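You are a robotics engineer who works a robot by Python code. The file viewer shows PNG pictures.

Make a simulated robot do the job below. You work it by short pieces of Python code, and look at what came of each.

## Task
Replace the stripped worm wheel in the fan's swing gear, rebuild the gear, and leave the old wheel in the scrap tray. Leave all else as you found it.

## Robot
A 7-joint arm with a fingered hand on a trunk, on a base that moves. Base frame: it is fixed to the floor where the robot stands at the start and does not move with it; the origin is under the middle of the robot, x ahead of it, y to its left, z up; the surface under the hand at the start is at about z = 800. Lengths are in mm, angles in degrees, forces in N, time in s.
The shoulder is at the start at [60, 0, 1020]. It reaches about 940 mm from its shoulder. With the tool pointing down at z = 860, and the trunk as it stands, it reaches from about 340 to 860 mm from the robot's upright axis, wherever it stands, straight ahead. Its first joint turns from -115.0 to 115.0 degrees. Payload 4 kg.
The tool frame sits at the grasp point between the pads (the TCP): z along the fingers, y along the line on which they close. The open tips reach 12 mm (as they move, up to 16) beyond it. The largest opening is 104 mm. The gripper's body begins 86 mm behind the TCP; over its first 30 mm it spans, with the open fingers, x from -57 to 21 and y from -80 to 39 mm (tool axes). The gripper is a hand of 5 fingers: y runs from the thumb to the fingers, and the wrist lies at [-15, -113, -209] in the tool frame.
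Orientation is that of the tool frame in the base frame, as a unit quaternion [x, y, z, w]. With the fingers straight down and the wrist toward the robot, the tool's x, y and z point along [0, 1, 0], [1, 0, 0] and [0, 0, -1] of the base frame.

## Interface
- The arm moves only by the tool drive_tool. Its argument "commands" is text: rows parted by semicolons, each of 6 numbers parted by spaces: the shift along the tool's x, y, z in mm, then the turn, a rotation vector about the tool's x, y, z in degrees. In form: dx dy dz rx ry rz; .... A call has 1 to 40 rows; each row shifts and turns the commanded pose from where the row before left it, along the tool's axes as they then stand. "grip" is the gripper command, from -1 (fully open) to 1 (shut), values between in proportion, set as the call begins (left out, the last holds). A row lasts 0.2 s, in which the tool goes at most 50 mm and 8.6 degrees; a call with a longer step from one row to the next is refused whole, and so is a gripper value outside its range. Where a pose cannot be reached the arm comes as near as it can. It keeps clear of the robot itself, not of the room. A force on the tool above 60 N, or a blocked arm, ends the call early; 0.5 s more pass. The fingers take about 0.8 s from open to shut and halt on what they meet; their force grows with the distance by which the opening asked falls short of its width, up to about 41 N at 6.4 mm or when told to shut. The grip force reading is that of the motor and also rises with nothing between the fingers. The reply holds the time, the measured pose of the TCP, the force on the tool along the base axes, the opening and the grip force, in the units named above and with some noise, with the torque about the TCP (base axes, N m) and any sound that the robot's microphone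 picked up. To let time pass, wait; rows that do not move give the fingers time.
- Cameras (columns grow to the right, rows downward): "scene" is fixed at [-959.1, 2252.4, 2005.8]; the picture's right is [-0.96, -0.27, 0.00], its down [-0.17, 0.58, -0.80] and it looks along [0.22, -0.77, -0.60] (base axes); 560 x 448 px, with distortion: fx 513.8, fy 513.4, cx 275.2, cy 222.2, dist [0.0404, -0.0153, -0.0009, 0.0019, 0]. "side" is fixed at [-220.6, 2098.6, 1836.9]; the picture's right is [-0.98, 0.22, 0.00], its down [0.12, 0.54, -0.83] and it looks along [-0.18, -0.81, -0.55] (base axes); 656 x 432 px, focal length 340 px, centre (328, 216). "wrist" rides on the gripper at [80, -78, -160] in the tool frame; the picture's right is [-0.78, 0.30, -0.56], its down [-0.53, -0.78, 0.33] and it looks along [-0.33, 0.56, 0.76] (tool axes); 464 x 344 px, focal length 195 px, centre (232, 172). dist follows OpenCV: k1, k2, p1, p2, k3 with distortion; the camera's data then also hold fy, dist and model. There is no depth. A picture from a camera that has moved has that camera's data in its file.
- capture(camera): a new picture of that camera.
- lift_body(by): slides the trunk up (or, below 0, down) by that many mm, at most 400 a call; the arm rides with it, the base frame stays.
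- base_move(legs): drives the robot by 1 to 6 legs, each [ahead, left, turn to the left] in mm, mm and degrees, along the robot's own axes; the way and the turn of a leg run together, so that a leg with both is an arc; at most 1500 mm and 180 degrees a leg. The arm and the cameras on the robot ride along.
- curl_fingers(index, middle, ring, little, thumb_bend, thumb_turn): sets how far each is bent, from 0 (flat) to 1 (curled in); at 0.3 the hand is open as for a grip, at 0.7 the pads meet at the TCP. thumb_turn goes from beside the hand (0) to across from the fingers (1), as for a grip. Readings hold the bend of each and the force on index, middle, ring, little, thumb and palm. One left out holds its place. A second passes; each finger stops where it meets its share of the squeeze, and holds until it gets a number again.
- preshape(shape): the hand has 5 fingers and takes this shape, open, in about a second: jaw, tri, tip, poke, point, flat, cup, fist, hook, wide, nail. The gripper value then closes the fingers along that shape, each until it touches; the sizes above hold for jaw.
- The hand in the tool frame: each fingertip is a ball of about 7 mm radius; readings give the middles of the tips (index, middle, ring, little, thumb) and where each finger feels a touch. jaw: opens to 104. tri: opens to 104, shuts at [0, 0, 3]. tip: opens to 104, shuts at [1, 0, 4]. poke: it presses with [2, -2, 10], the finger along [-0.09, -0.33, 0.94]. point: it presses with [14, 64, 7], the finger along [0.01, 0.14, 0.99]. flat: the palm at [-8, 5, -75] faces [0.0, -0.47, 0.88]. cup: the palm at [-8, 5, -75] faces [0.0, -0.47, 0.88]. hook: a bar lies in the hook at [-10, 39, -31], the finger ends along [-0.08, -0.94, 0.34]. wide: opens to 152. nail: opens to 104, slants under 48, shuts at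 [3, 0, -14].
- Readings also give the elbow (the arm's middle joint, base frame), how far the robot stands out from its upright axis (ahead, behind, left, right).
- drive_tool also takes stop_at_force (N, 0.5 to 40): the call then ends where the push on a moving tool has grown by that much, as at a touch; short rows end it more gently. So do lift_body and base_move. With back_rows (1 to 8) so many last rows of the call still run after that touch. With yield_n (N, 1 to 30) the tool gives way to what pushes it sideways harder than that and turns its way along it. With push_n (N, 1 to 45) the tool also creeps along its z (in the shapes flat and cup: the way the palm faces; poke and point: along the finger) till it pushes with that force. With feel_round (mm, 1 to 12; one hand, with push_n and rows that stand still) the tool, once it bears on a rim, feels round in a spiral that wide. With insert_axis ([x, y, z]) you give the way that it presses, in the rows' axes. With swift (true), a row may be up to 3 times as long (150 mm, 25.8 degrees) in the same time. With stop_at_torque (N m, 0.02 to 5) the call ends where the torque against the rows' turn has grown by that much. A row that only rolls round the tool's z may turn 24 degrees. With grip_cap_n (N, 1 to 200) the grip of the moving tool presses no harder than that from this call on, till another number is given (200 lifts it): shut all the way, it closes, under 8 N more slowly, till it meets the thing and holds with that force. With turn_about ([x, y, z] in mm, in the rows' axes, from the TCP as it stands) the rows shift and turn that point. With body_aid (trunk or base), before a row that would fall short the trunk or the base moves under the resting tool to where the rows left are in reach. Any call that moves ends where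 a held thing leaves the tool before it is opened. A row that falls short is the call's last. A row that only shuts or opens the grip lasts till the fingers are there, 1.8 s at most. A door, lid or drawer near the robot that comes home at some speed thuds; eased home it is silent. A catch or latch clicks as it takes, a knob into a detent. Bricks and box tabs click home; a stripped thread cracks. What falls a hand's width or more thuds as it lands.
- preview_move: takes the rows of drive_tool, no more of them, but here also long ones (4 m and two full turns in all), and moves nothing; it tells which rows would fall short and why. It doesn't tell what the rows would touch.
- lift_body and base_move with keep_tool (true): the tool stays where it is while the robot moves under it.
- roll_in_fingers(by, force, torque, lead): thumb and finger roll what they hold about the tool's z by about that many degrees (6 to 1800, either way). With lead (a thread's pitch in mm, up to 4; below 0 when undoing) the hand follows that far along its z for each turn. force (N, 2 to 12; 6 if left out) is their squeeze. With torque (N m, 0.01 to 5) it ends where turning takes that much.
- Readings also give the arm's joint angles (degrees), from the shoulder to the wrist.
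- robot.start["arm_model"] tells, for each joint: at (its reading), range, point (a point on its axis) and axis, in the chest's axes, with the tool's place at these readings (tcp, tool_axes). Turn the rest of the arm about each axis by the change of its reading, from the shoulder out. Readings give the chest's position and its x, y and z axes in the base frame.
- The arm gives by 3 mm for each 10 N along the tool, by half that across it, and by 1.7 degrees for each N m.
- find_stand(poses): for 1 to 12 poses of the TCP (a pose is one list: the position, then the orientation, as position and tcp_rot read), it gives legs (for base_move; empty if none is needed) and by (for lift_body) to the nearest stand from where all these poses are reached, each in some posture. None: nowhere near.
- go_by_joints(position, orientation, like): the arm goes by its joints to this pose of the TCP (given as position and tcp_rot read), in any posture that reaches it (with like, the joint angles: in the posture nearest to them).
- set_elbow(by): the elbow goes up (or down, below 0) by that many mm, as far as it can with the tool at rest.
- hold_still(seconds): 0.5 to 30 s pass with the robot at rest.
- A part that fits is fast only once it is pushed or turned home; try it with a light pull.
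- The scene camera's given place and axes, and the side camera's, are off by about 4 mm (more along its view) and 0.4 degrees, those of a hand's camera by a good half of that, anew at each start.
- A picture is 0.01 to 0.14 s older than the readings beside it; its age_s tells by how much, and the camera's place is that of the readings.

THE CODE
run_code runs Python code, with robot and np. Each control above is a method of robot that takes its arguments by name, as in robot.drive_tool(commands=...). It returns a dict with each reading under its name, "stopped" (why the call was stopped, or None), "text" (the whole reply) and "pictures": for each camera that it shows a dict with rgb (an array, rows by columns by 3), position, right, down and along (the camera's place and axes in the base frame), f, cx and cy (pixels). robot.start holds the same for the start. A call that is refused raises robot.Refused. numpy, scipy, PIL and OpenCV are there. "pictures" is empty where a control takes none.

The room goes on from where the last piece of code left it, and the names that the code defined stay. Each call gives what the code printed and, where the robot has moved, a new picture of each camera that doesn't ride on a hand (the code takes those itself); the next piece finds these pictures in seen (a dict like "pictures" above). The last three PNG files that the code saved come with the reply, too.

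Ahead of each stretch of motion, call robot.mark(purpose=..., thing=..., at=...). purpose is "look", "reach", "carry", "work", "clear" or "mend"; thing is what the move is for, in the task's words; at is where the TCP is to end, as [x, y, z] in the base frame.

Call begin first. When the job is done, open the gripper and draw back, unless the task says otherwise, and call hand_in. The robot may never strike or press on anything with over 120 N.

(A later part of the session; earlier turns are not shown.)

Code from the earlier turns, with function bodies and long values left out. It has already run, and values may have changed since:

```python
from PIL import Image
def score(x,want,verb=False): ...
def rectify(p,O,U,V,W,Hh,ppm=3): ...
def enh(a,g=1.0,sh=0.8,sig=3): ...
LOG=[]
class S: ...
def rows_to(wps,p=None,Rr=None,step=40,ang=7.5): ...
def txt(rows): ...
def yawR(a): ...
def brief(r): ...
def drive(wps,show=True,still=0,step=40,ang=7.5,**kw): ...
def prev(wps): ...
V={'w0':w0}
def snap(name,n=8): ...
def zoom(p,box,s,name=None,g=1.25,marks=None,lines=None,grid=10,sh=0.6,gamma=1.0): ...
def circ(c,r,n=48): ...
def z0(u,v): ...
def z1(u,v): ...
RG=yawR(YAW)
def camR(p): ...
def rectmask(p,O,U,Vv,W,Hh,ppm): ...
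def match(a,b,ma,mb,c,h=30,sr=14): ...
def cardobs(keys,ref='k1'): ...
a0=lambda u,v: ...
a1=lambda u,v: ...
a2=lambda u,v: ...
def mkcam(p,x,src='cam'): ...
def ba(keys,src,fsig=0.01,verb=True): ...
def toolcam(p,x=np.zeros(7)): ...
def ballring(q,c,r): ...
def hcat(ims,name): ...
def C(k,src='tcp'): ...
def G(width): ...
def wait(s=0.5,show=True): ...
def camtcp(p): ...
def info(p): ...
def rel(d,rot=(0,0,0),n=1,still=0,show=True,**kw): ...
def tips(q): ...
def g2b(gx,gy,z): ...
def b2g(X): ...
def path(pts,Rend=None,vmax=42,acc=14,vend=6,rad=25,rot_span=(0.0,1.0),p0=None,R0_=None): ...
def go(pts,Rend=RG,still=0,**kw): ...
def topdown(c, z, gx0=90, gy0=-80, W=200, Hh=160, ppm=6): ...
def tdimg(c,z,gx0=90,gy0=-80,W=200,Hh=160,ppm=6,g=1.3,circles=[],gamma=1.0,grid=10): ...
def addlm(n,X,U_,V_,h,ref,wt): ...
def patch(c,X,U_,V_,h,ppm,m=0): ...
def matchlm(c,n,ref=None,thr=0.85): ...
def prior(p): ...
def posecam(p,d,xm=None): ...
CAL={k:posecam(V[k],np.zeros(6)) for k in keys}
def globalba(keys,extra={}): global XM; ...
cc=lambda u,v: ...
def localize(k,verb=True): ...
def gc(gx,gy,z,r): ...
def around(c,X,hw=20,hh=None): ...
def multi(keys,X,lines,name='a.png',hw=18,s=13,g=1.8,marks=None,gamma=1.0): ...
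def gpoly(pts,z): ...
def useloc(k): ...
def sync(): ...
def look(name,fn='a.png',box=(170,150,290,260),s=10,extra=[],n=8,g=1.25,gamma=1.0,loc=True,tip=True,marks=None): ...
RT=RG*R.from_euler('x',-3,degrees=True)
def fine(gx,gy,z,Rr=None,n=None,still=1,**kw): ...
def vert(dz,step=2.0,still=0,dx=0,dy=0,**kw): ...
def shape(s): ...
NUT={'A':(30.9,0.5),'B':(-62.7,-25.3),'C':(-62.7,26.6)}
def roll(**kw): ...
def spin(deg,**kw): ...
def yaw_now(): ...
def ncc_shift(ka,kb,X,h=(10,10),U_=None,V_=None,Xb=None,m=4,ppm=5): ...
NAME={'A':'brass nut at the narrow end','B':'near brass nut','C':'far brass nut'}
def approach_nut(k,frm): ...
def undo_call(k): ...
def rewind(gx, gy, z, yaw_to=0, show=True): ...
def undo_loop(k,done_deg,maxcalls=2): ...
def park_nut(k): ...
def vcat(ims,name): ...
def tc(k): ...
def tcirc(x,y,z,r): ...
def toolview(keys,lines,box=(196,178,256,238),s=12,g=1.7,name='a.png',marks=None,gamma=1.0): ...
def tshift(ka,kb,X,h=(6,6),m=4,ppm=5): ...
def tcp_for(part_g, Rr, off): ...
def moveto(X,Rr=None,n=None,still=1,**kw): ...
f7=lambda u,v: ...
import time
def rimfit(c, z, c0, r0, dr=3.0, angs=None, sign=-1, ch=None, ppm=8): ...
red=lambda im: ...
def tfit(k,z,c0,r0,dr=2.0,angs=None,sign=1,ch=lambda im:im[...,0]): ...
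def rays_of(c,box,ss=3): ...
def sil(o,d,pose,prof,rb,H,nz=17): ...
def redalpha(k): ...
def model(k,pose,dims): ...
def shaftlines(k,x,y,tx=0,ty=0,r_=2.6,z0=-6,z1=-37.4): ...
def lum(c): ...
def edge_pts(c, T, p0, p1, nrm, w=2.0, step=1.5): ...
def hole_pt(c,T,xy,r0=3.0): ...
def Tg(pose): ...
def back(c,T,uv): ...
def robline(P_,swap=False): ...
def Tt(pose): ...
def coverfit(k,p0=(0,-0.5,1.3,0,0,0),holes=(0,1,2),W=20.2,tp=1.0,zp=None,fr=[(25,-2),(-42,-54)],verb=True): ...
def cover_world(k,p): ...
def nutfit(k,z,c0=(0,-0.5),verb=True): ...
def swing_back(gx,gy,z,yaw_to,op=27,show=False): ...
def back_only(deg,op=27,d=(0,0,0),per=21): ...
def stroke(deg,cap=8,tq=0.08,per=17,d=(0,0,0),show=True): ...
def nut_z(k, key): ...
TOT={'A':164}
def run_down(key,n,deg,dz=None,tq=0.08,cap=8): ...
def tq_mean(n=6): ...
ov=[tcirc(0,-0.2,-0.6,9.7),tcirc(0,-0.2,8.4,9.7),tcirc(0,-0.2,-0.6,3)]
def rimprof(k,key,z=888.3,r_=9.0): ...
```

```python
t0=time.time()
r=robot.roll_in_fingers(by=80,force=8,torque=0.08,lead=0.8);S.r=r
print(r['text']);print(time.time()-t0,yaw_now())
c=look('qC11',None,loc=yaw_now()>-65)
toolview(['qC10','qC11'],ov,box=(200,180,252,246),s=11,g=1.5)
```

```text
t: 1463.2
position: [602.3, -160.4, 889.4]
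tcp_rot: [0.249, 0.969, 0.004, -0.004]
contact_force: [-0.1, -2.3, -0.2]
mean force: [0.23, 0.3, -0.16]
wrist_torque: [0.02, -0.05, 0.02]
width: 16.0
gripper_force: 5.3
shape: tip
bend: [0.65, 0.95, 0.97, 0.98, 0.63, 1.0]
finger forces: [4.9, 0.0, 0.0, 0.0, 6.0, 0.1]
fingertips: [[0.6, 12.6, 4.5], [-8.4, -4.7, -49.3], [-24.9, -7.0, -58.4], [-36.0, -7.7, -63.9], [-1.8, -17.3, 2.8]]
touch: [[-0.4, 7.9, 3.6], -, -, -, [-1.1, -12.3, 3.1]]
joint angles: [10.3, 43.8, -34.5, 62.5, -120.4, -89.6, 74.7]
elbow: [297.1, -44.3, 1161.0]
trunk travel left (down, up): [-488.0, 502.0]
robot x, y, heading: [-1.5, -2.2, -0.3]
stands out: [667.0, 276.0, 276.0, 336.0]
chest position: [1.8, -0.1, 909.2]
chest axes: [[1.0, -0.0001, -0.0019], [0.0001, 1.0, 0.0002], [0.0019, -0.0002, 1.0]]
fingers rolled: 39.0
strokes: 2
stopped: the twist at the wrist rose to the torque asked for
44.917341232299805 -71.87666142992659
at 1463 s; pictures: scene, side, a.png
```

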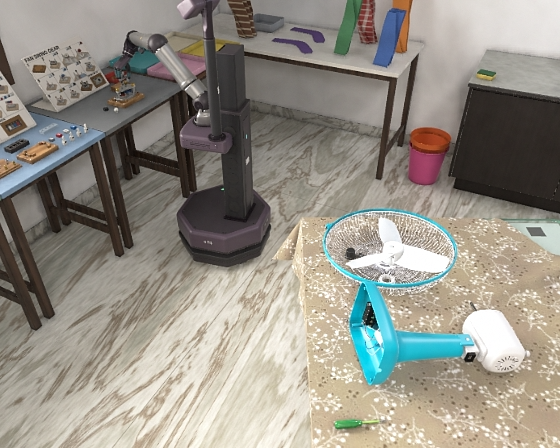

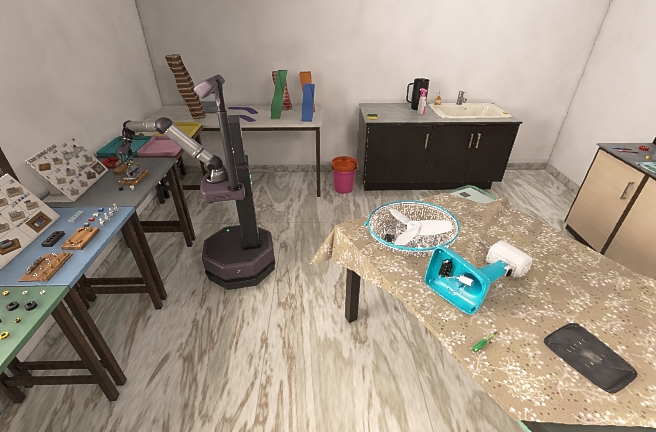

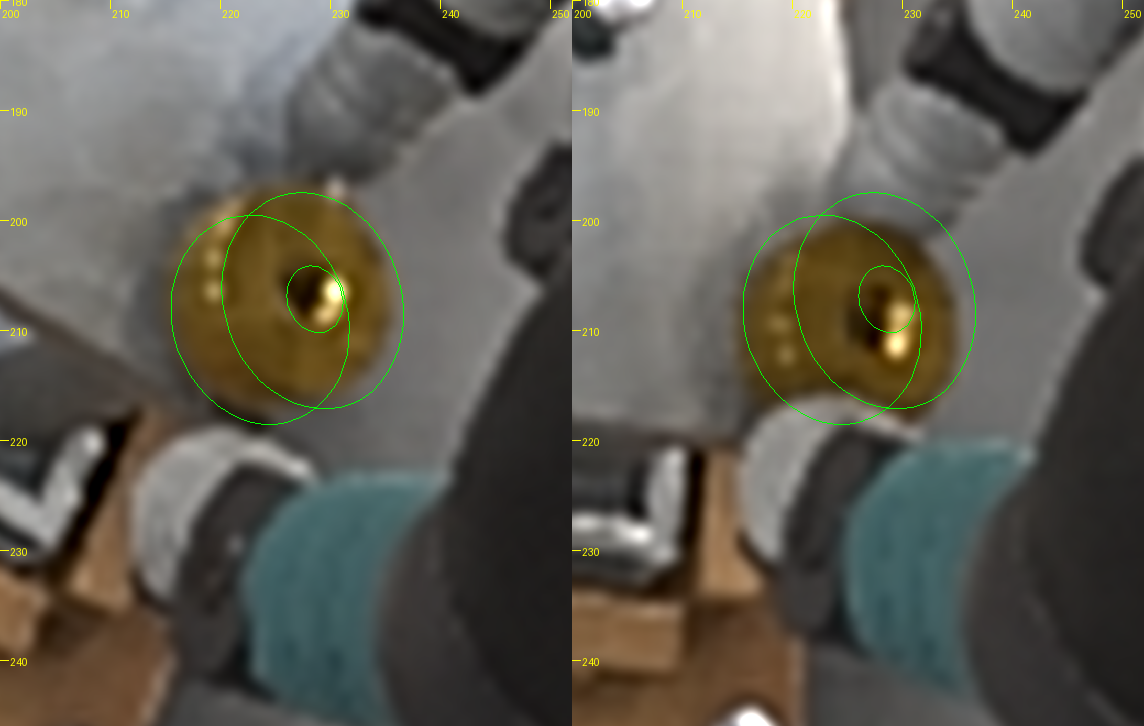

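```python
ks=['c0','c1','c2','c3','c4','c5','c6','c7','c8','c9','c10','c11','c12','c13']
for k in ks:
    if k in CAL: print(k,b2g(CAL[k]['tcp'][0]),(RG.inv()*CAL[k]['tcp'][1]).as_rotvec(degrees=True),V[k]['r']['shape'],V[k]['r']['width'],V[k]['r']['fingertips'][0],V[k]['r']['fingertips'][1],V[k]['r']['fingertips'][4],V[k]['r']['finger forces'],V[k]['r']['contact_force'],V[k]['r'].get('touch'))
ims=[zoom(tc(k),(196,172,266,242),5,g=1.7) for k in ['c0','c8','c9','c10','c11','c12','c13','c1']]
a_=np.vstack([np.hstack([np.array(i) for i in ims[:4]]),np.hstack([np.array(i) for i in ims[4:]])]);Image.fromarray(a_).save('a.png')
for l in LOG:
    if l[0]<130: 
        r_=l[3];print(r_['t'],np.round(b2g(np.array(r_['position'])),1),r_['contact_force'],r_['width'],r_['finger forces'],[x for x in r_['text'].split('\n') if 'pop' in x or 'sound' in x or 'heard' in x])
```

```text
c0 [-32.92  -0.88 926.19] [-0.09  0.07 -0.04] tri 36.7 [8.9, 25.0, 3.7] [-9.5, 25.4, 4.2] [-0.2, -26.1, 3.1] [0.0, 0.1, 0.0, 0.0, 0.0, 0.0] [0.3, 0.4, -0.4] None
c1 [-34.67   0.89 887.57] [-0.2   0.02 -0.06] tri 36.8 [8.9, 25.0, 3.7] [-9.5, 25.4, 4.2] [-0.2, -26.1, 3.1] [0.1, 0.0, 0.0, 0.0, 0.1, 0.1] [0.4, -0.4, 2.0] None
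c2 [-36.07   1.22 888.41] [-0.28  0.1   0.01] tri 14.5 [10.1, 10.9, 5.4] [-8.6, 10.8, 5.2] [0.7, -23.1, 3.0] [0.3, 1.7, 0.0, 0.1, 0.1, 0.0] [2.5, -0.9, 4.9] [[8.2, 8.8, 3.7], [-8.3, 8.1, 6.5], None, None, None]
c3 [-35.3    1.13 889.36] [-0.14 -0.25 -0.1 ] tri 6.0 [10.0, 7.5, 5.3] [-6.6, 10.0, 5.8] [-0.5, -19.2, 3.3] [0.1, 0.0, 0.0, 0.0, 0.0, 0.0] [5.1, -0.3, 5.0] None
c4 [-37.24   0.11 890.01] [ 0.33 -0.23  0.08] tri 3.7 [10.3, 8.7, 6.2] [-10.1, 8.0, 6.2] [-2.7, -16.5, 2.6] [10.0, 11.2, 0.0, 0.0, 17.9, 0.1] [0.8, -1.8, 6.7] [[11.2, 8.2, 5.1], [-7.8, 7.4, 7.9], None, None, [-1.8, -15.0, 3.1]]
c5 [-37.67   0.74 890.71] [ 0.34 -0.25  0.05] tri 3.7 [9.7, 8.6, 6.4] [-8.9, 6.8, 5.8] [-1.7, -16.9, 3.1] [7.3, 8.9, 0.0, 0.0, 12.9, 0.1] [2.8, -3.9, 5.4] [[10.2, 9.6, 4.6], [-7.8, 7.7, 6.8], None, None, [-2.2, -14.8, 4.1]]
c6 [-35.89   0.75 895.04] [ 0.45 -0.38 -0.04] tri 1.0 [11.1, 7.2, 5.6] [-9.3, 8.3, 6.3] [-0.8, -14.0, 2.8] [7.8, 14.5, 0.0, 0.1, 7.7, 0.0] [4.7, -6.3, -5.0] [[11.0, 5.7, 6.1], [-5.5, 8.0, 9.0], None, None, [-1.1, -15.7, 9.9]]
c7 [-36.35   1.43 894.64] [ 0.44 -0.49 -0.05] tri 37.6 [9.0, 25.1, 4.8] [-9.3, 25.0, 3.9] [0.3, -26.7, 2.9] [0.0, 0.0, 0.1, 0.1, 0.0, 0.0] [0.3, 0.1, -0.2] None
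c8 [-32.95   0.2  891.44] [-3.31  0.36 -0.04] tri 37.6 [9.0, 25.1, 4.8] [-9.3, 25.0, 3.9] [0.3, -26.7, 2.9] [0.0, 0.0, 0.0, 0.0, 0.0, 0.0] [1.2, 0.4, -0.1] None
c9 [-35.16   0.91 889.56] [-3.33  0.25 -0.03] tri 37.6 [9.0, 25.1, 4.8] [-9.3, 25.0, 3.9] [0.3, -26.7, 2.9] [0.0, 0.0, 0.0, 0.0, 0.1, 0.0] [1.3, -0.5, 1.4] None
c10 [-34.87   1.   889.15] [-3.32  0.28 -0.04] tri 17.6 [9.6, 12.4, 3.9] [-8.3, 14.7, 4.6] [-0.4, -21.1, 2.8] [2.3, 3.0, 0.0, 0.1, 5.9, 0.0] [0.1, -0.4, 0.2] [[7.8, 9.5, 4.1], [-6.9, 10.8, 3.5], None, None, [-0.2, -16.2, 4.2]]
c11 [-35.05   1.68 913.32] [-3.35  0.16 -0.06] tri 16.4 [9.2, 12.3, 4.3] [-7.7, 13.4, 4.1] [0.1, -18.3, 2.9] [1.3, 2.3, 0.0, 0.0, 3.5, 0.0] [0.1, 0.2, -0.4] [[6.3, 9.8, 2.4], [-7.2, 11.7, 2.8], None, None, [0.4, -15.6, 2.0]]
c12 [125.    21.39 812.53] [-3.15  0.11 -0.18] tri 15.5 [9.2, 12.3, 4.3] [-7.5, 12.8, 3.7] [-0.7, -17.8, 3.1] [1.5, 2.7, 0.1, 0.0, 4.2, 0.0] [1.0, 0.0, -0.4] [[6.9, 9.5, 3.1], [-6.8, 11.5, 2.7], None, None, [0.0, -14.5, 2.5]]
c13 [125.25  21.18 813.02] [-3.14  0.14 -0.17] tri 45.4 [9.3, 27.9, 3.8] [-7.8, 28.7, 3.3] [0.0, -32.7, 3.3] [0.1, 0.1, 0.0, 0.0, 1.2, 0.0] [-0.8, -0.1, 1.5] [None, None, None, None, [4.2, -37.0, 11.9]]
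1.6 [-38.8  11.3 987.1] [-0.3, 0.2, -1.0] 103.6 [0.0, 0.1, 0.0, 0.1, 0.1, 0.1] []
4.0 [ 104.7  258.1 1051.4] [-0.3, -0.4, -0.6] 103.6 [0.0, 0.1, 0.1, 0.1, 0.0, 0.1] []
7.1 [ -1.    0.4 963.3] [-0.9, 0.7, 0.7] 103.6 [0.0, 0.0, 0.0, 0.0, 0.0, 0.0] []
12.2 [ -0.5  -2.  912.6] [0.6, -0.7, 0.3] 31.0 [0.2, 0.0, 0.0, 0.0, 0.0, 0.0] []
14.5 [  0.4  -0.3 911.8] [0.9, -0.2, -0.3] 11.4 [14.4, 0.1, 0.0, 0.0, 14.5, 0.0] []
20.1 [  0.5  -0.1 911.7] [1.5, 0.7, 0.3] 8.6 [6.3, 6.0, 0.1, 0.0, 10.5, 0.0] []
21.8 [ -0.6  -0.2 932. ] [-0.1, 0.1, -0.3] 8.2 [5.4, 5.7, 0.0, 0.0, 10.6, 0.0] ['heard: pop']
24.4 [124.7 -48.6 828.9] [0.1, 0.1, 0.7] 8.1 [5.8, 6.0, 0.0, 0.0, 10.5, 0.0] []
27.1 [124.5 -48.3 818.9] [0.1, 0.1, 0.4] 8.0 [6.8, 6.9, 0.0, 0.1, 11.0, 0.0] []
28.6 [124.7 -48.3 819. ] [0.0, 0.5, -0.4] 42.5 [0.0, 0.0, 0.0, 0.0, 0.0, 0.1] []
31.1 [-33.9  -0.7 926.9] [-0.4, -0.9, 1.0] 36.7 [0.0, 0.0, 0.1, 0.0, 0.0, 0.0] []
35.1 [-34.9  -0.9 894.2] [0.1, 0.1, -0.2] 36.7 [0.0, 0.0, 0.0, 0.1, 0.0, 0.0] []
37.2 [-34.5   0.7 888.2] [0.4, -0.4, 2.0] 36.8 [0.1, 0.0, 0.0, 0.0, 0.1, 0.1] []
39.0 [-36.4  -0.  888.5] [2.5, -0.9, 4.9] 14.5 [0.3, 1.7, 0.0, 0.1, 0.1, 0.0] []
41.5 [-34.4   1.5 889.5] [5.1, -0.3, 5.0] 6.0 [0.1, 0.0, 0.0, 0.0, 0.0, 0.0] []
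46.8 [-37.1   1.1 890.5] [2.8, -3.9, 5.4] 3.7 [7.3, 8.9, 0.0, 0.0, 12.9, 0.1] []
48.6 [-36.    0.9 895. ] [4.7, -6.3, -5.0] 1.0 [7.8, 14.5, 0.0, 0.1, 7.7, 0.0] ['heard: pop']
51.6 [-35.9   1.9 894.2] [0.3, 0.1, -0.2] 37.6 [0.0, 0.0, 0.1, 0.1, 0.0, 0.0] []
52.6 [-34.    0.1 891.9] [1.2, 0.4, -0.1] 37.6 [0.0, 0.0, 0.0, 0.0, 0.0, 0.0] []
53.4 [-34.2   1.6 889.7] [1.3, -0.5, 1.4] 37.6 [0.0, 0.0, 0.0, 0.0, 0.1, 0.0] []
55.0 [-34.    1.6 889.4] [0.1, -0.4, 0.2] 17.6 [2.3, 3.0, 0.0, 0.1, 5.9, 0.0] []
57.1 [-36.    2.  912.9] [0.1, 0.2, -0.4] 16.4 [1.3, 2.3, 0.0, 0.0, 3.5, 0.0] []
59.6 [125.2  21.6 820.5] [1.1, -0.3, -0.6] 16.1 [1.1, 2.5, 0.1, 0.0, 3.4, 0.1] []
62.4 [124.8  22.4 813.1] [1.0, 0.0, -0.4] 15.5 [1.5, 2.7, 0.1, 0.0, 4.2, 0.0] []
64.3 [125.   22.2 813.6] [-0.8, -0.1, 1.5] 45.4 [0.1, 0.1, 0.0, 0.0, 1.2, 0.0] []
66.3 [ 60.8   8.3 935.9] [-0.2, 0.9, -0.3] 42.7 [0.0, 0.1, 0.0, 0.0, 0.1, 0.2] []
69.0 [ 30.   -0.6 903.2] [0.0, -0.3, -0.1] 35.2 [0.0, 0.0, 0.1, 0.0, 0.0, 0.0] []
70.3 [ 31.9   0.6 889.7] [0.3, -0.4, -0.3] 35.0 [0.0, 0.0, 0.1, 0.1, 0.0, 0.1] []
at 1463 s; pictures: a.png
```

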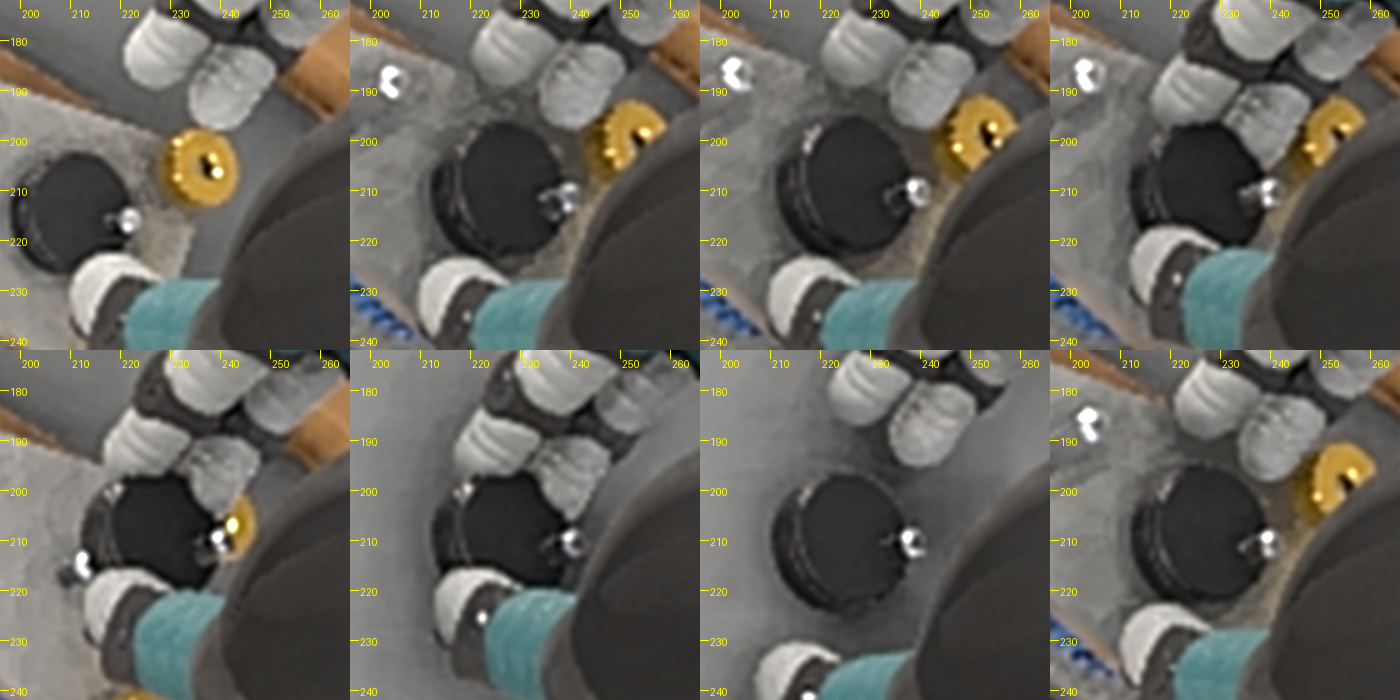

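```python
robot.mark(purpose='clear',thing=NAME['C'],at=g2b(*NUT['C'],925).round(1).tolist())
rel([0,0,0],still=0,grip=G(30),show=False)
sync();R_now=S.R
r=go([g2b(*NUT['C'],925)],R_now,vend=10)
c=look('qC12','b.png',box=(120,110,300,290),s=5,g=1.2,extra=[gc(*NUT[k],889,9.5) for k in 'ABC'],loc=False)
CK=(125.2,21.3)
robot.mark(purpose='reach',thing='crank',at=g2b(*CK,813).round(1).tolist())
shape('tri')
r=go([g2b(70,23,928),g2b(*CK,890),g2b(*CK,830)],RT,rad=40,vend=4,still=1,rot_span=(0.0,0.7),grip=G(42))
c=look('r0','a.png',box=(180,160,280,260),s=9,g=1.6,extra=[gc(*CK,810,13)])
print(ncc_shift('c13','r0',g2b(CK[0],CK[1]-2,810),(14,14)))
```

```text
t 1465.7 p [ 600.3 -162.9  924.7] rot [ 0.68  0.   61.18] F [-0.3, -0.5, -0.7] T [-0.02, 0.01, 0.0] w 31.4 gf 0.0 ff [0.1, 0.0, 0.1, 0.1, 0.1, 0.0] stop: None
    ["joints allow a turn about the tool's z of: [100.0, -30.0]"]
t 1466.6 p [ 600.3 -162.8  924.7] rot [ 0.68  0.   61.18] F [-0.2, -0.9, -0.7] T [0.0, -0.01, 0.01] w 93.0 gf 0.0 ff [0.0, 0.0, 0.0, 0.1, 0.1, 0.1] stop: None
t 1470.1 p [629.4  21.6 828. ] rot [ -0.32  -3.08 -10.71] F [-0.4, 1.1, 0.4] T [0.0, 0.01, 0.02] w 41.2 gf 0.1 ff [0.0, 0.0, 0.1, 0.1, 0.0, 0.0] stop: None
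    ["joints allow a turn about the tool's z of: [20.0, -150.0]"]
   loc r0 n 29 near 1 d [-0.03 -1.1   0.34 -0.02  0.19  0.04] rms 0.17 TCP(g) [123.06  20.58 828.34] tilt(g) [-2.97 -0.05 -0.06]
[ 0.63 -0.01  0.83]
at 1470 s; pictures: scene, side, b.png, a.png
```

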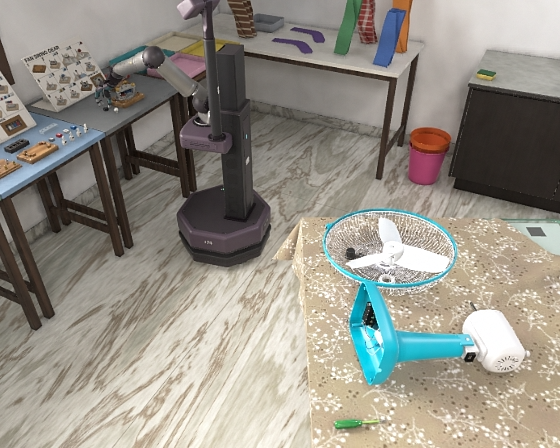

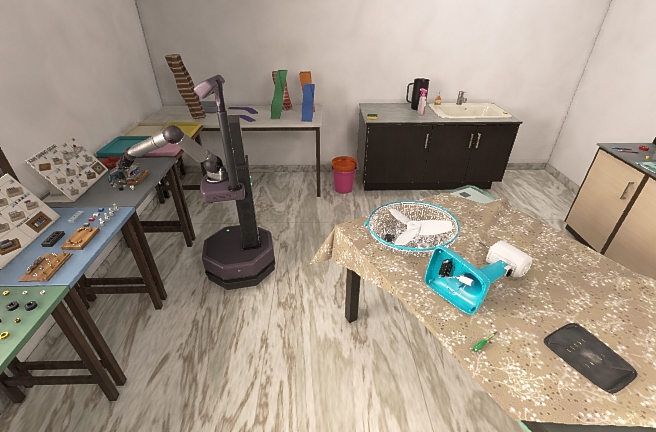

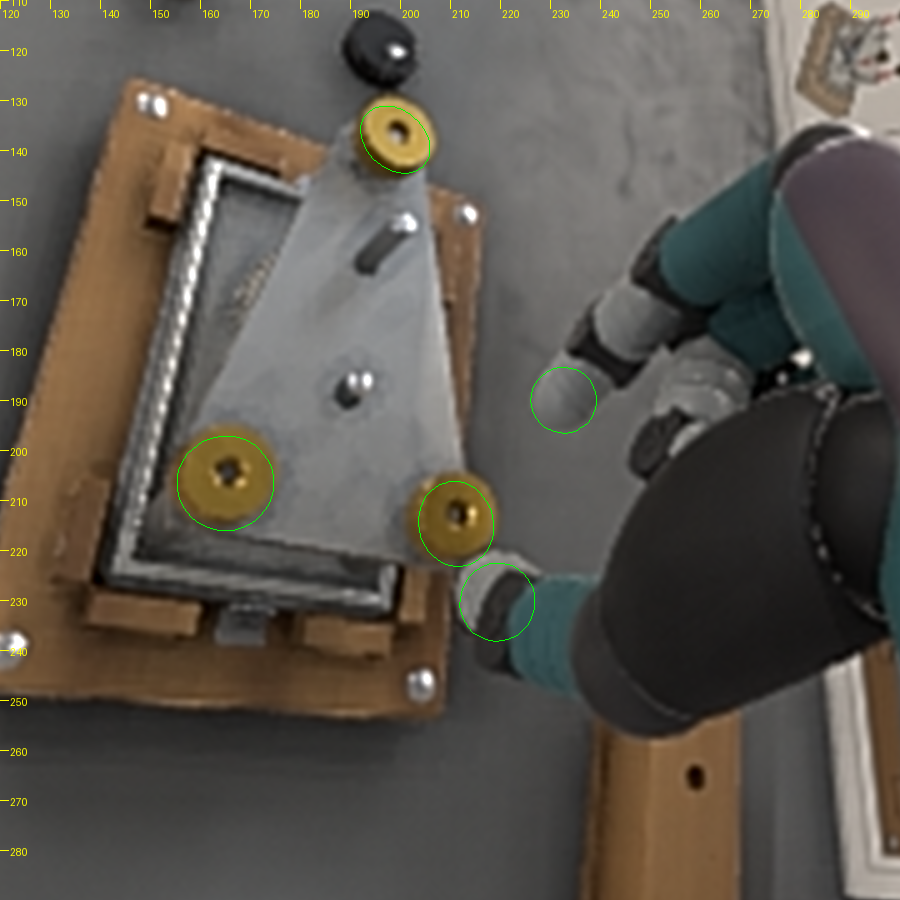

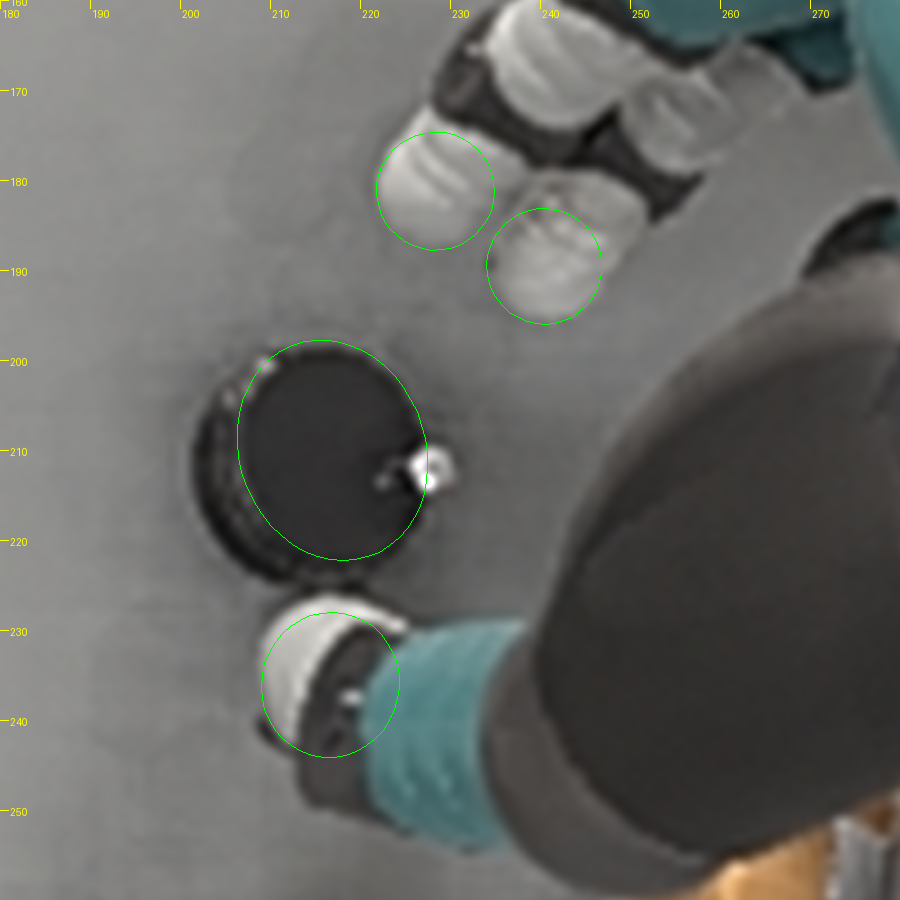

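```python
import inspect
for k in ['c0','c1','c5','c6','c7','c8','c9','c10','c11','c12','c13','r0']:
    c=CAL.get(k)
    r=V[k].get('r',{})
    if c is not None and 'tcp' in c: print(k, np.round(b2g(c['tcp'][0]),2), r.get('width'), r.get('gripper_force'), r.get('contact_force'))
ims=[zoom(tc(k),(180,160,280,260),5,g=1.9) for k in ['c0','c1','c7','c9']]
hcat(ims,'a.png')
ims=[zoom(tc(k),(180,160,280,260),5,g=1.9) for k in ['c10','c11','c12','c13']]
hcat(ims,'b.png')
zoom(tc('r0'),(160,140,300,280),7,'c.png',g=1.9)
```

```text
c0 [-32.92  -0.88 926.19] 36.7 0.2 [0.3, 0.4, -0.4]
c1 [-34.67   0.89 887.57] 36.8 0.1 [0.4, -0.4, 2.0]
c5 [-37.67   0.74 890.71] 3.7 7.0 [2.8, -3.9, 5.4]
c6 [-35.89   0.75 895.04] 1.0 6.9 [4.7, -6.3, -5.0]
c7 [-36.35   1.43 894.64] 37.6 0.1 [0.3, 0.1, -0.2]
c8 [-32.95   0.2  891.44] 37.6 0.0 [1.2, 0.4, -0.1]
c9 [-35.16   0.91 889.56] 37.6 0.0 [1.3, -0.5, 1.4]
c10 [-34.87   1.   889.15] 17.6 4.3 [0.1, -0.4, 0.2]
c11 [-35.05   1.68 913.32] 16.4 3.9 [0.1, 0.2, -0.4]
c12 [125.    21.39 812.53] 15.5 3.4 [1.0, 0.0, -0.4]
c13 [125.25  21.18 813.02] 45.4 0.0 [-0.8, -0.1, 1.5]
r0 [123.06  20.58 828.34] 41.2 0.1 [-0.4, 1.1, 0.4]
at 1470 s; pictures: a.png, b.png, c.png
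```

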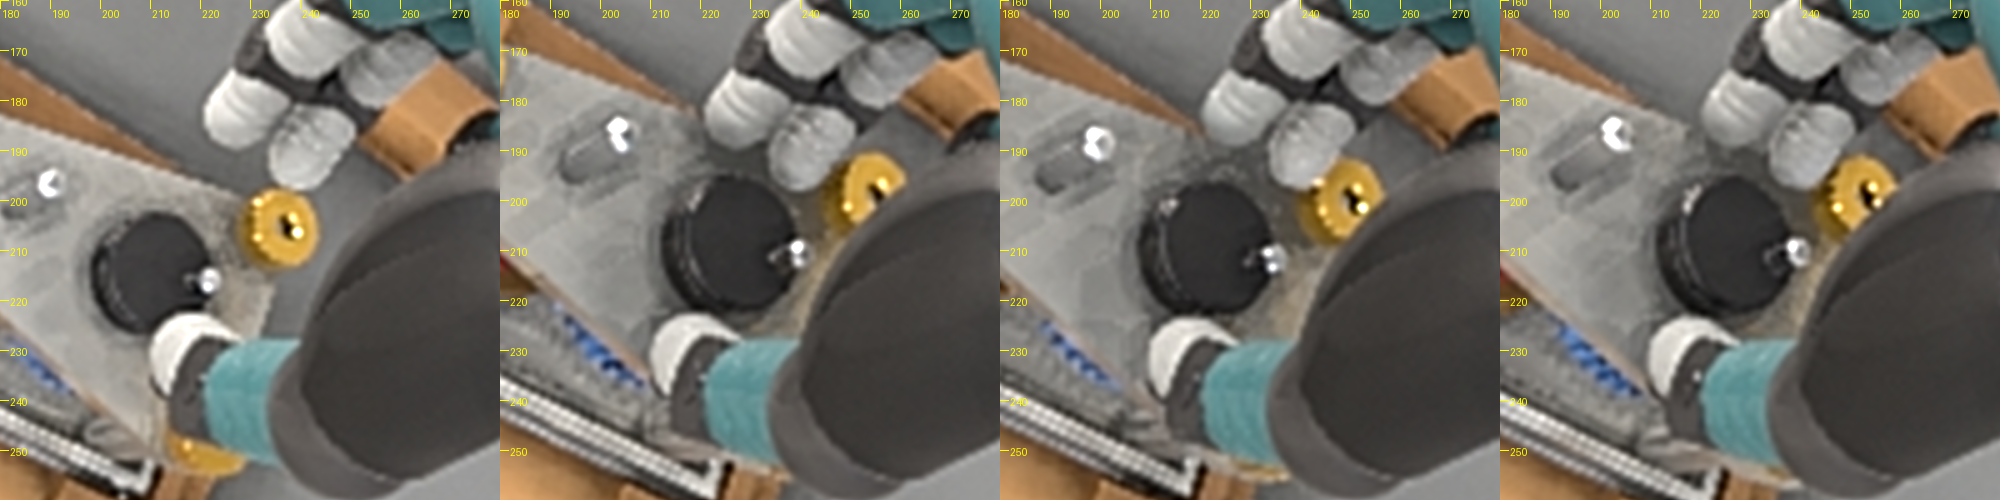

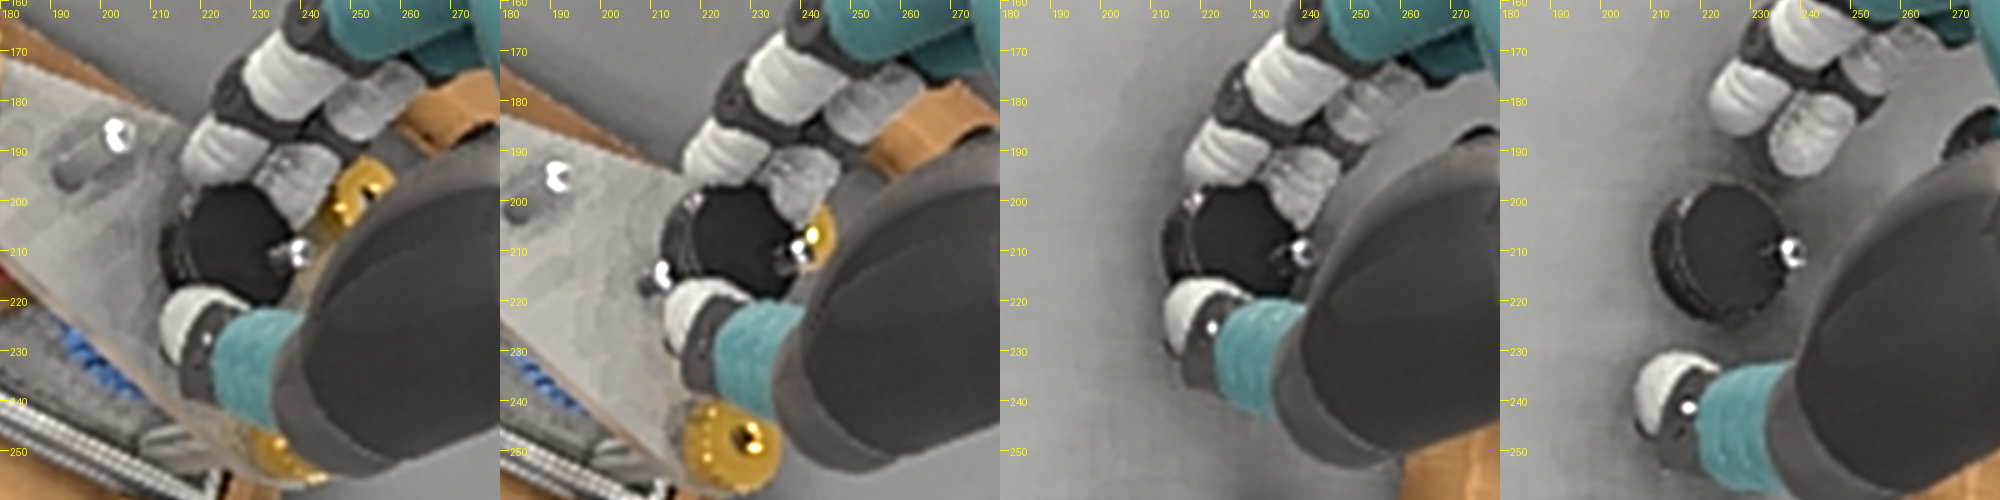

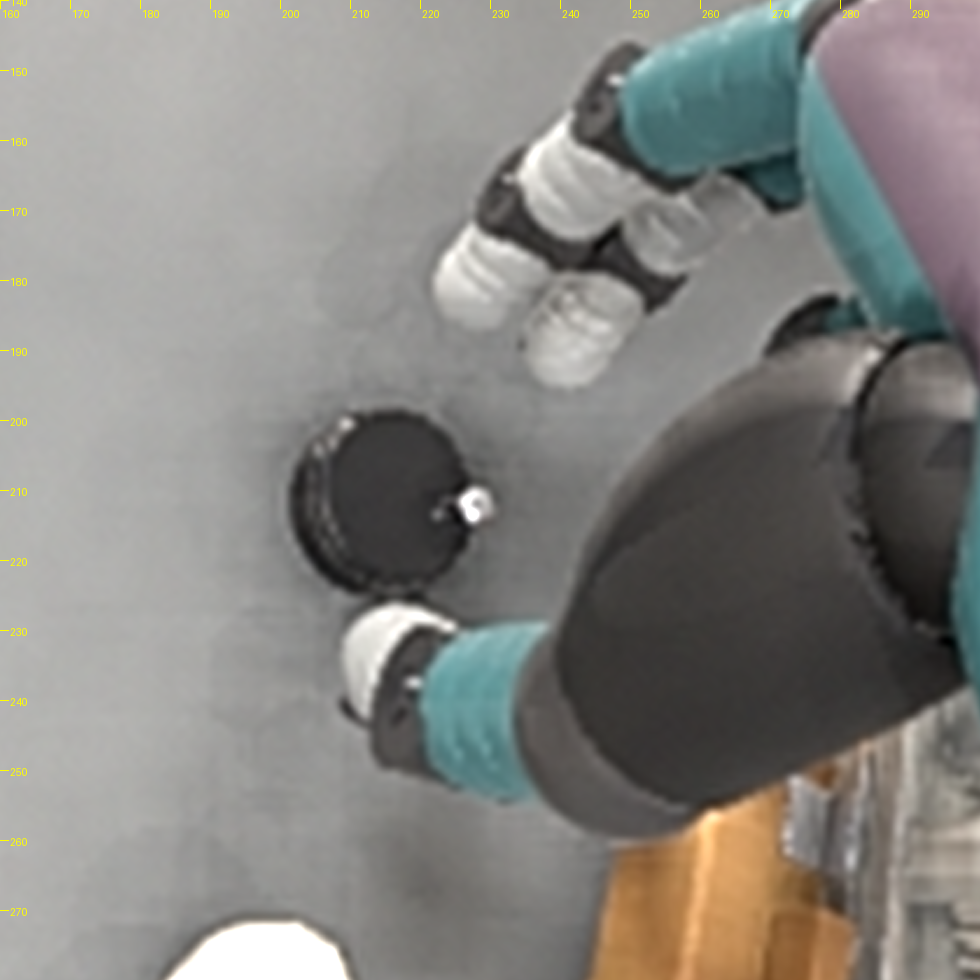

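```python
robot.mark(purpose='reach',thing='crank',at=[float(v) for v in g2b(125.3,21.3,812.8)])
r=fine(125.4,21.4,812.7,RT,stop_at_force=3)
look('r1',None)
print(tshift('c12','r1',(-0.3,-2,2.5),h=(5,5)), tshift('c13','r1',(-0.3,-2,2.5),h=(10,10)))
toolview(['c12','c13','r1'],[],box=(196,178,266,248),s=9,g=1.9)
```

```text
t 1471.4 p [631.9  22.8 814. ] rot [ -0.32  -2.92 -10.71] F [-0.1, -0.1, 1.0] T [0.01, 0.0, -0.03] w 41.2 gf 0.1 ff [0.1, 0.1, 0.0, 0.0, 1.4, 0.0] stop: None
    ['touch: [-, -, -, -, [3.7, -32.6, 12.3]]', "joints allow a turn about the tool's z of: [20.0, -160.0]"]
   loc r1 n 26 near 0 d [-0.75  0.37 -0.56 -0.05  0.02  0.01] rms 0.19 TCP(g) [126.02  21.83 813.44] tilt(g) [-3.03 -0.01 -0.05]
[1.43 2.49 0.62] [ 0.04 -0.83  0.81]
at 1471 s; pictures: scene, side, a.png
```

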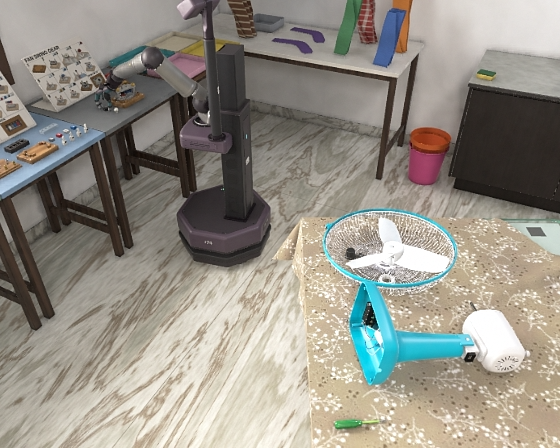

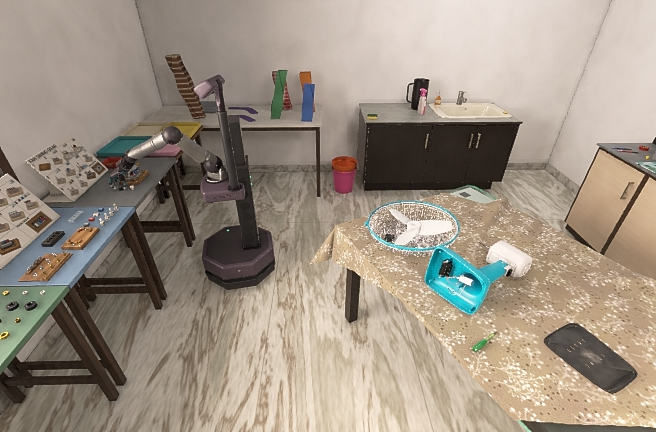

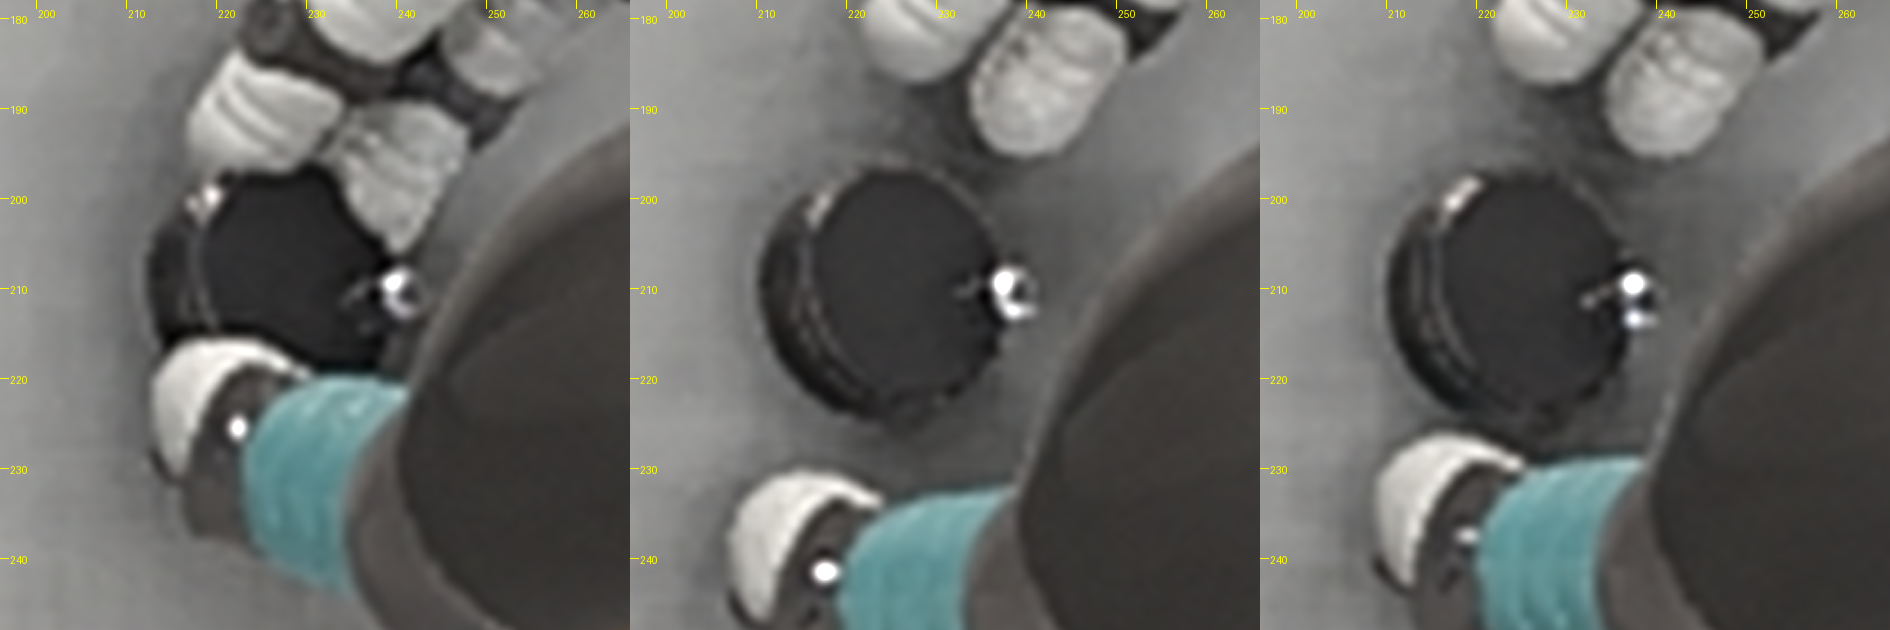

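```python
r=rel([0,0,0],still=2,grip=1,grip_cap_n=4)
look('r2',None)
print(tshift('c12','r2',(-0.3,-2,2.5),h=(5,5)), tshift('c10','r2',(-0.3,-2,2.5),h=(5,5)))
toolview(['c10','c12','r2'],[],box=(196,178,266,248),s=9,g=1.9)
```

```text
t 1473.7 p [632.4  23.4 813.7] rot [ -0.32  -2.92 -10.71] F [0.3, 0.7, 1.2] T [0.02, 0.01, -0.03] w 20.4 gf 2.8 ff [2.0, 2.1, 0.1, 0.0, 5.6, 0.0] stop: None
    ['mean force: [-0.29, 0.24, 1.62]', 'touch: [[5.9, 10.7, 3.9], [-7.6, 12.3, 3.7], -, -, [-0.1, -17.1, 5.9]]', "joints allow a turn about the tool's z of: [20.0, -160.0]"]
   tips [9.1, 16.2, 3.7] [-8.9, 16.7, 3.6] [-0.4, -19.5, 2.9]
   loc r2 n 26 near 0 d [-1.48  0.17 -0.84 -0.05  0.02  0.  ] rms 0.2 TCP(g) [126.37  21.54 812.86] tilt(g) [-3.    0.01 -0.06]
[ 0.16 -2.22  0.86] [ 0.12 -0.2   0.86]
at 1474 s; pictures: scene, side, a.png
```

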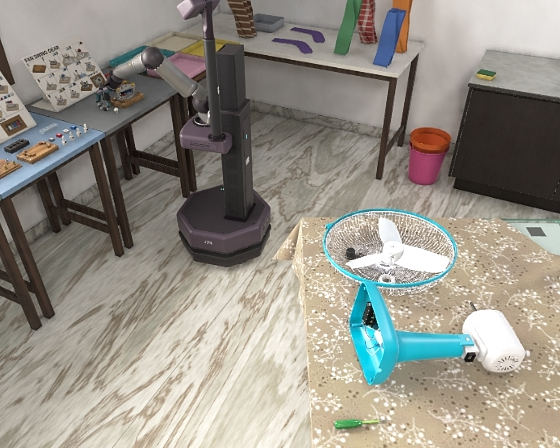

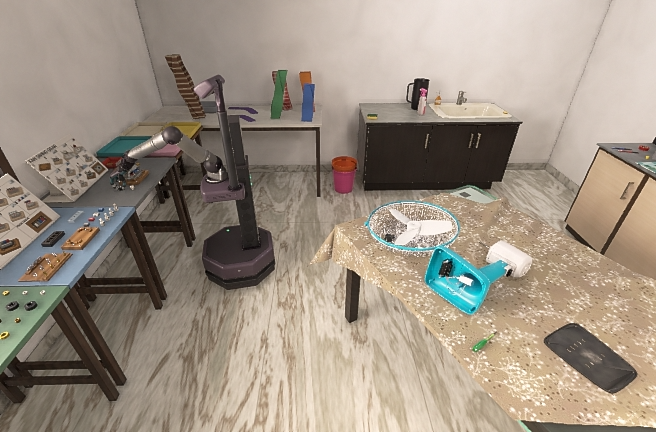

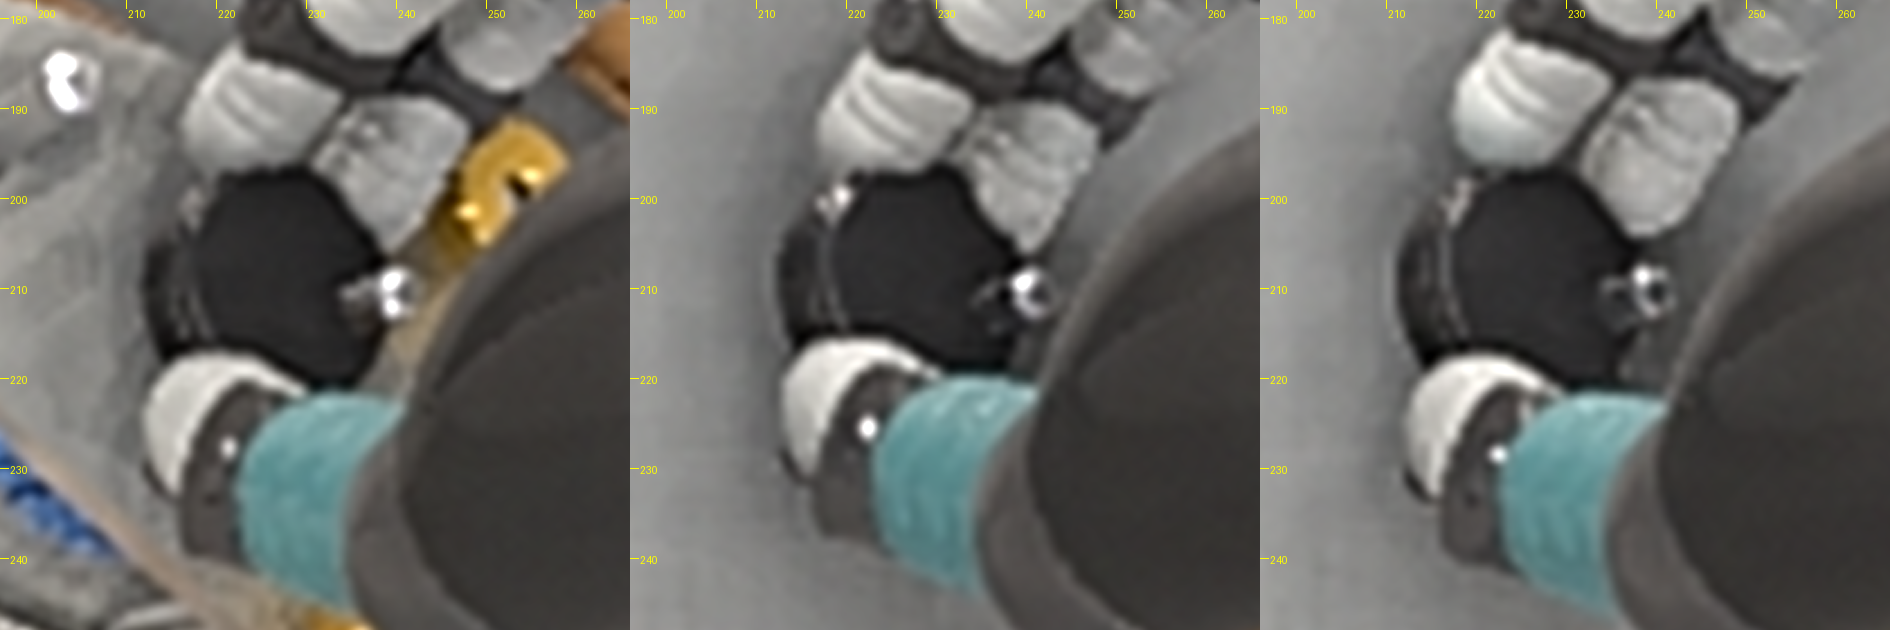

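```python
sync()
pts=[g2b(126.3,21.5,870),g2b(112,19,927),g2b(-35,1.0,927),g2b(-35,1.0,906)]
prev([(p,RT) for p in pts])
```

```text
every row is in reach
fingertips at the last pose, as now bent (base frame): [[599.0, -126.0, 903.0], [596.0, -144.0, 903.0], [567.0, -155.0, 967.0], [564.0, -165.0, 973.0], [562.0, -128.0, 902.0]]
at 1474 s; pictures: scene, side
```

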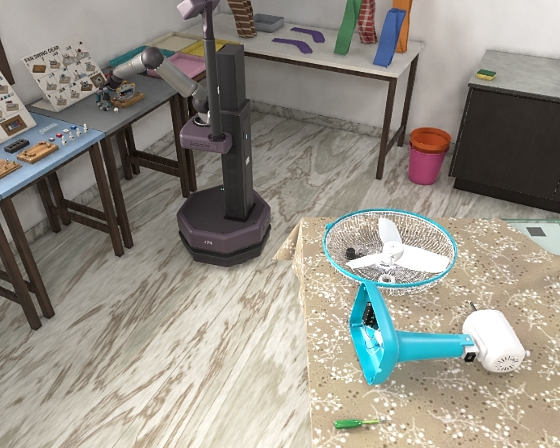

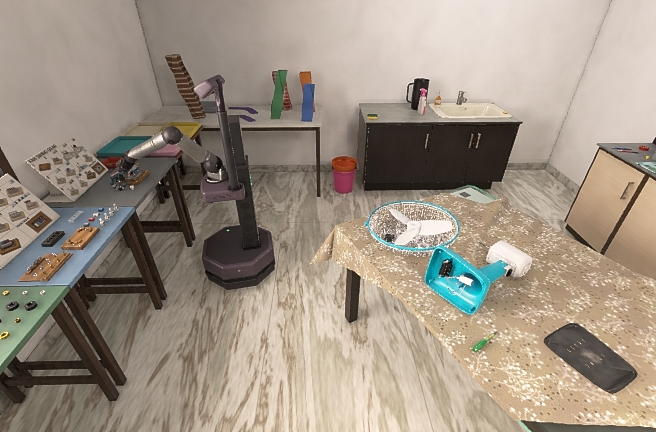

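```python
robot.mark(purpose='carry',thing='crank',at=[float(v) for v in g2b(-35,1,889)])
pts=[g2b(126.3,21.5,870),g2b(112,19,928),g2b(-35,1.2,928),g2b(-35,1.2,911)]
r=go(pts,RT,still=1,vmax=36,acc=9,vend=4,rad=20)
look('r3',None)
print(tshift('r2','r3',(-0.3,-2,2.5),h=(5,5)), tshift('c10','r3',(-0.3,-2,2.5),h=(5,5)))
toolview(['c11','r2','r3'],[],box=(196,178,266,248),s=9,g=1.9)
```

```text
t 1476.6 p [ 582.3 -132.1  912.2] rot [ -0.32  -2.92 -10.71] F [0.7, -0.9, -0.3] T [-0.01, 0.0, -0.01] w 19.5 gf 2.8 ff [2.2, 1.7, 0.1, 0.0, 3.8, 0.0] stop: None
    ['touch: [[5.2, 10.0, 3.5], [-8.0, 12.6, 3.7], -, -, [-1.0, -14.7, 4.7]]', "joints allow a turn about the tool's z of: [30.0, -130.0]"]
   loc r3 n 39 near 17 d [-0.79  0.12 -0.05 -0.01  0.04 -0.08] rms 0.25 TCP(g) [-35.66   1.86 912.15] tilt(g) [-3.01  0.09 -0.09]
[-0.22 -0.42  0.86] [ 0.49 -0.52  0.78]
at 1477 s; pictures: scene, side, a.png
```

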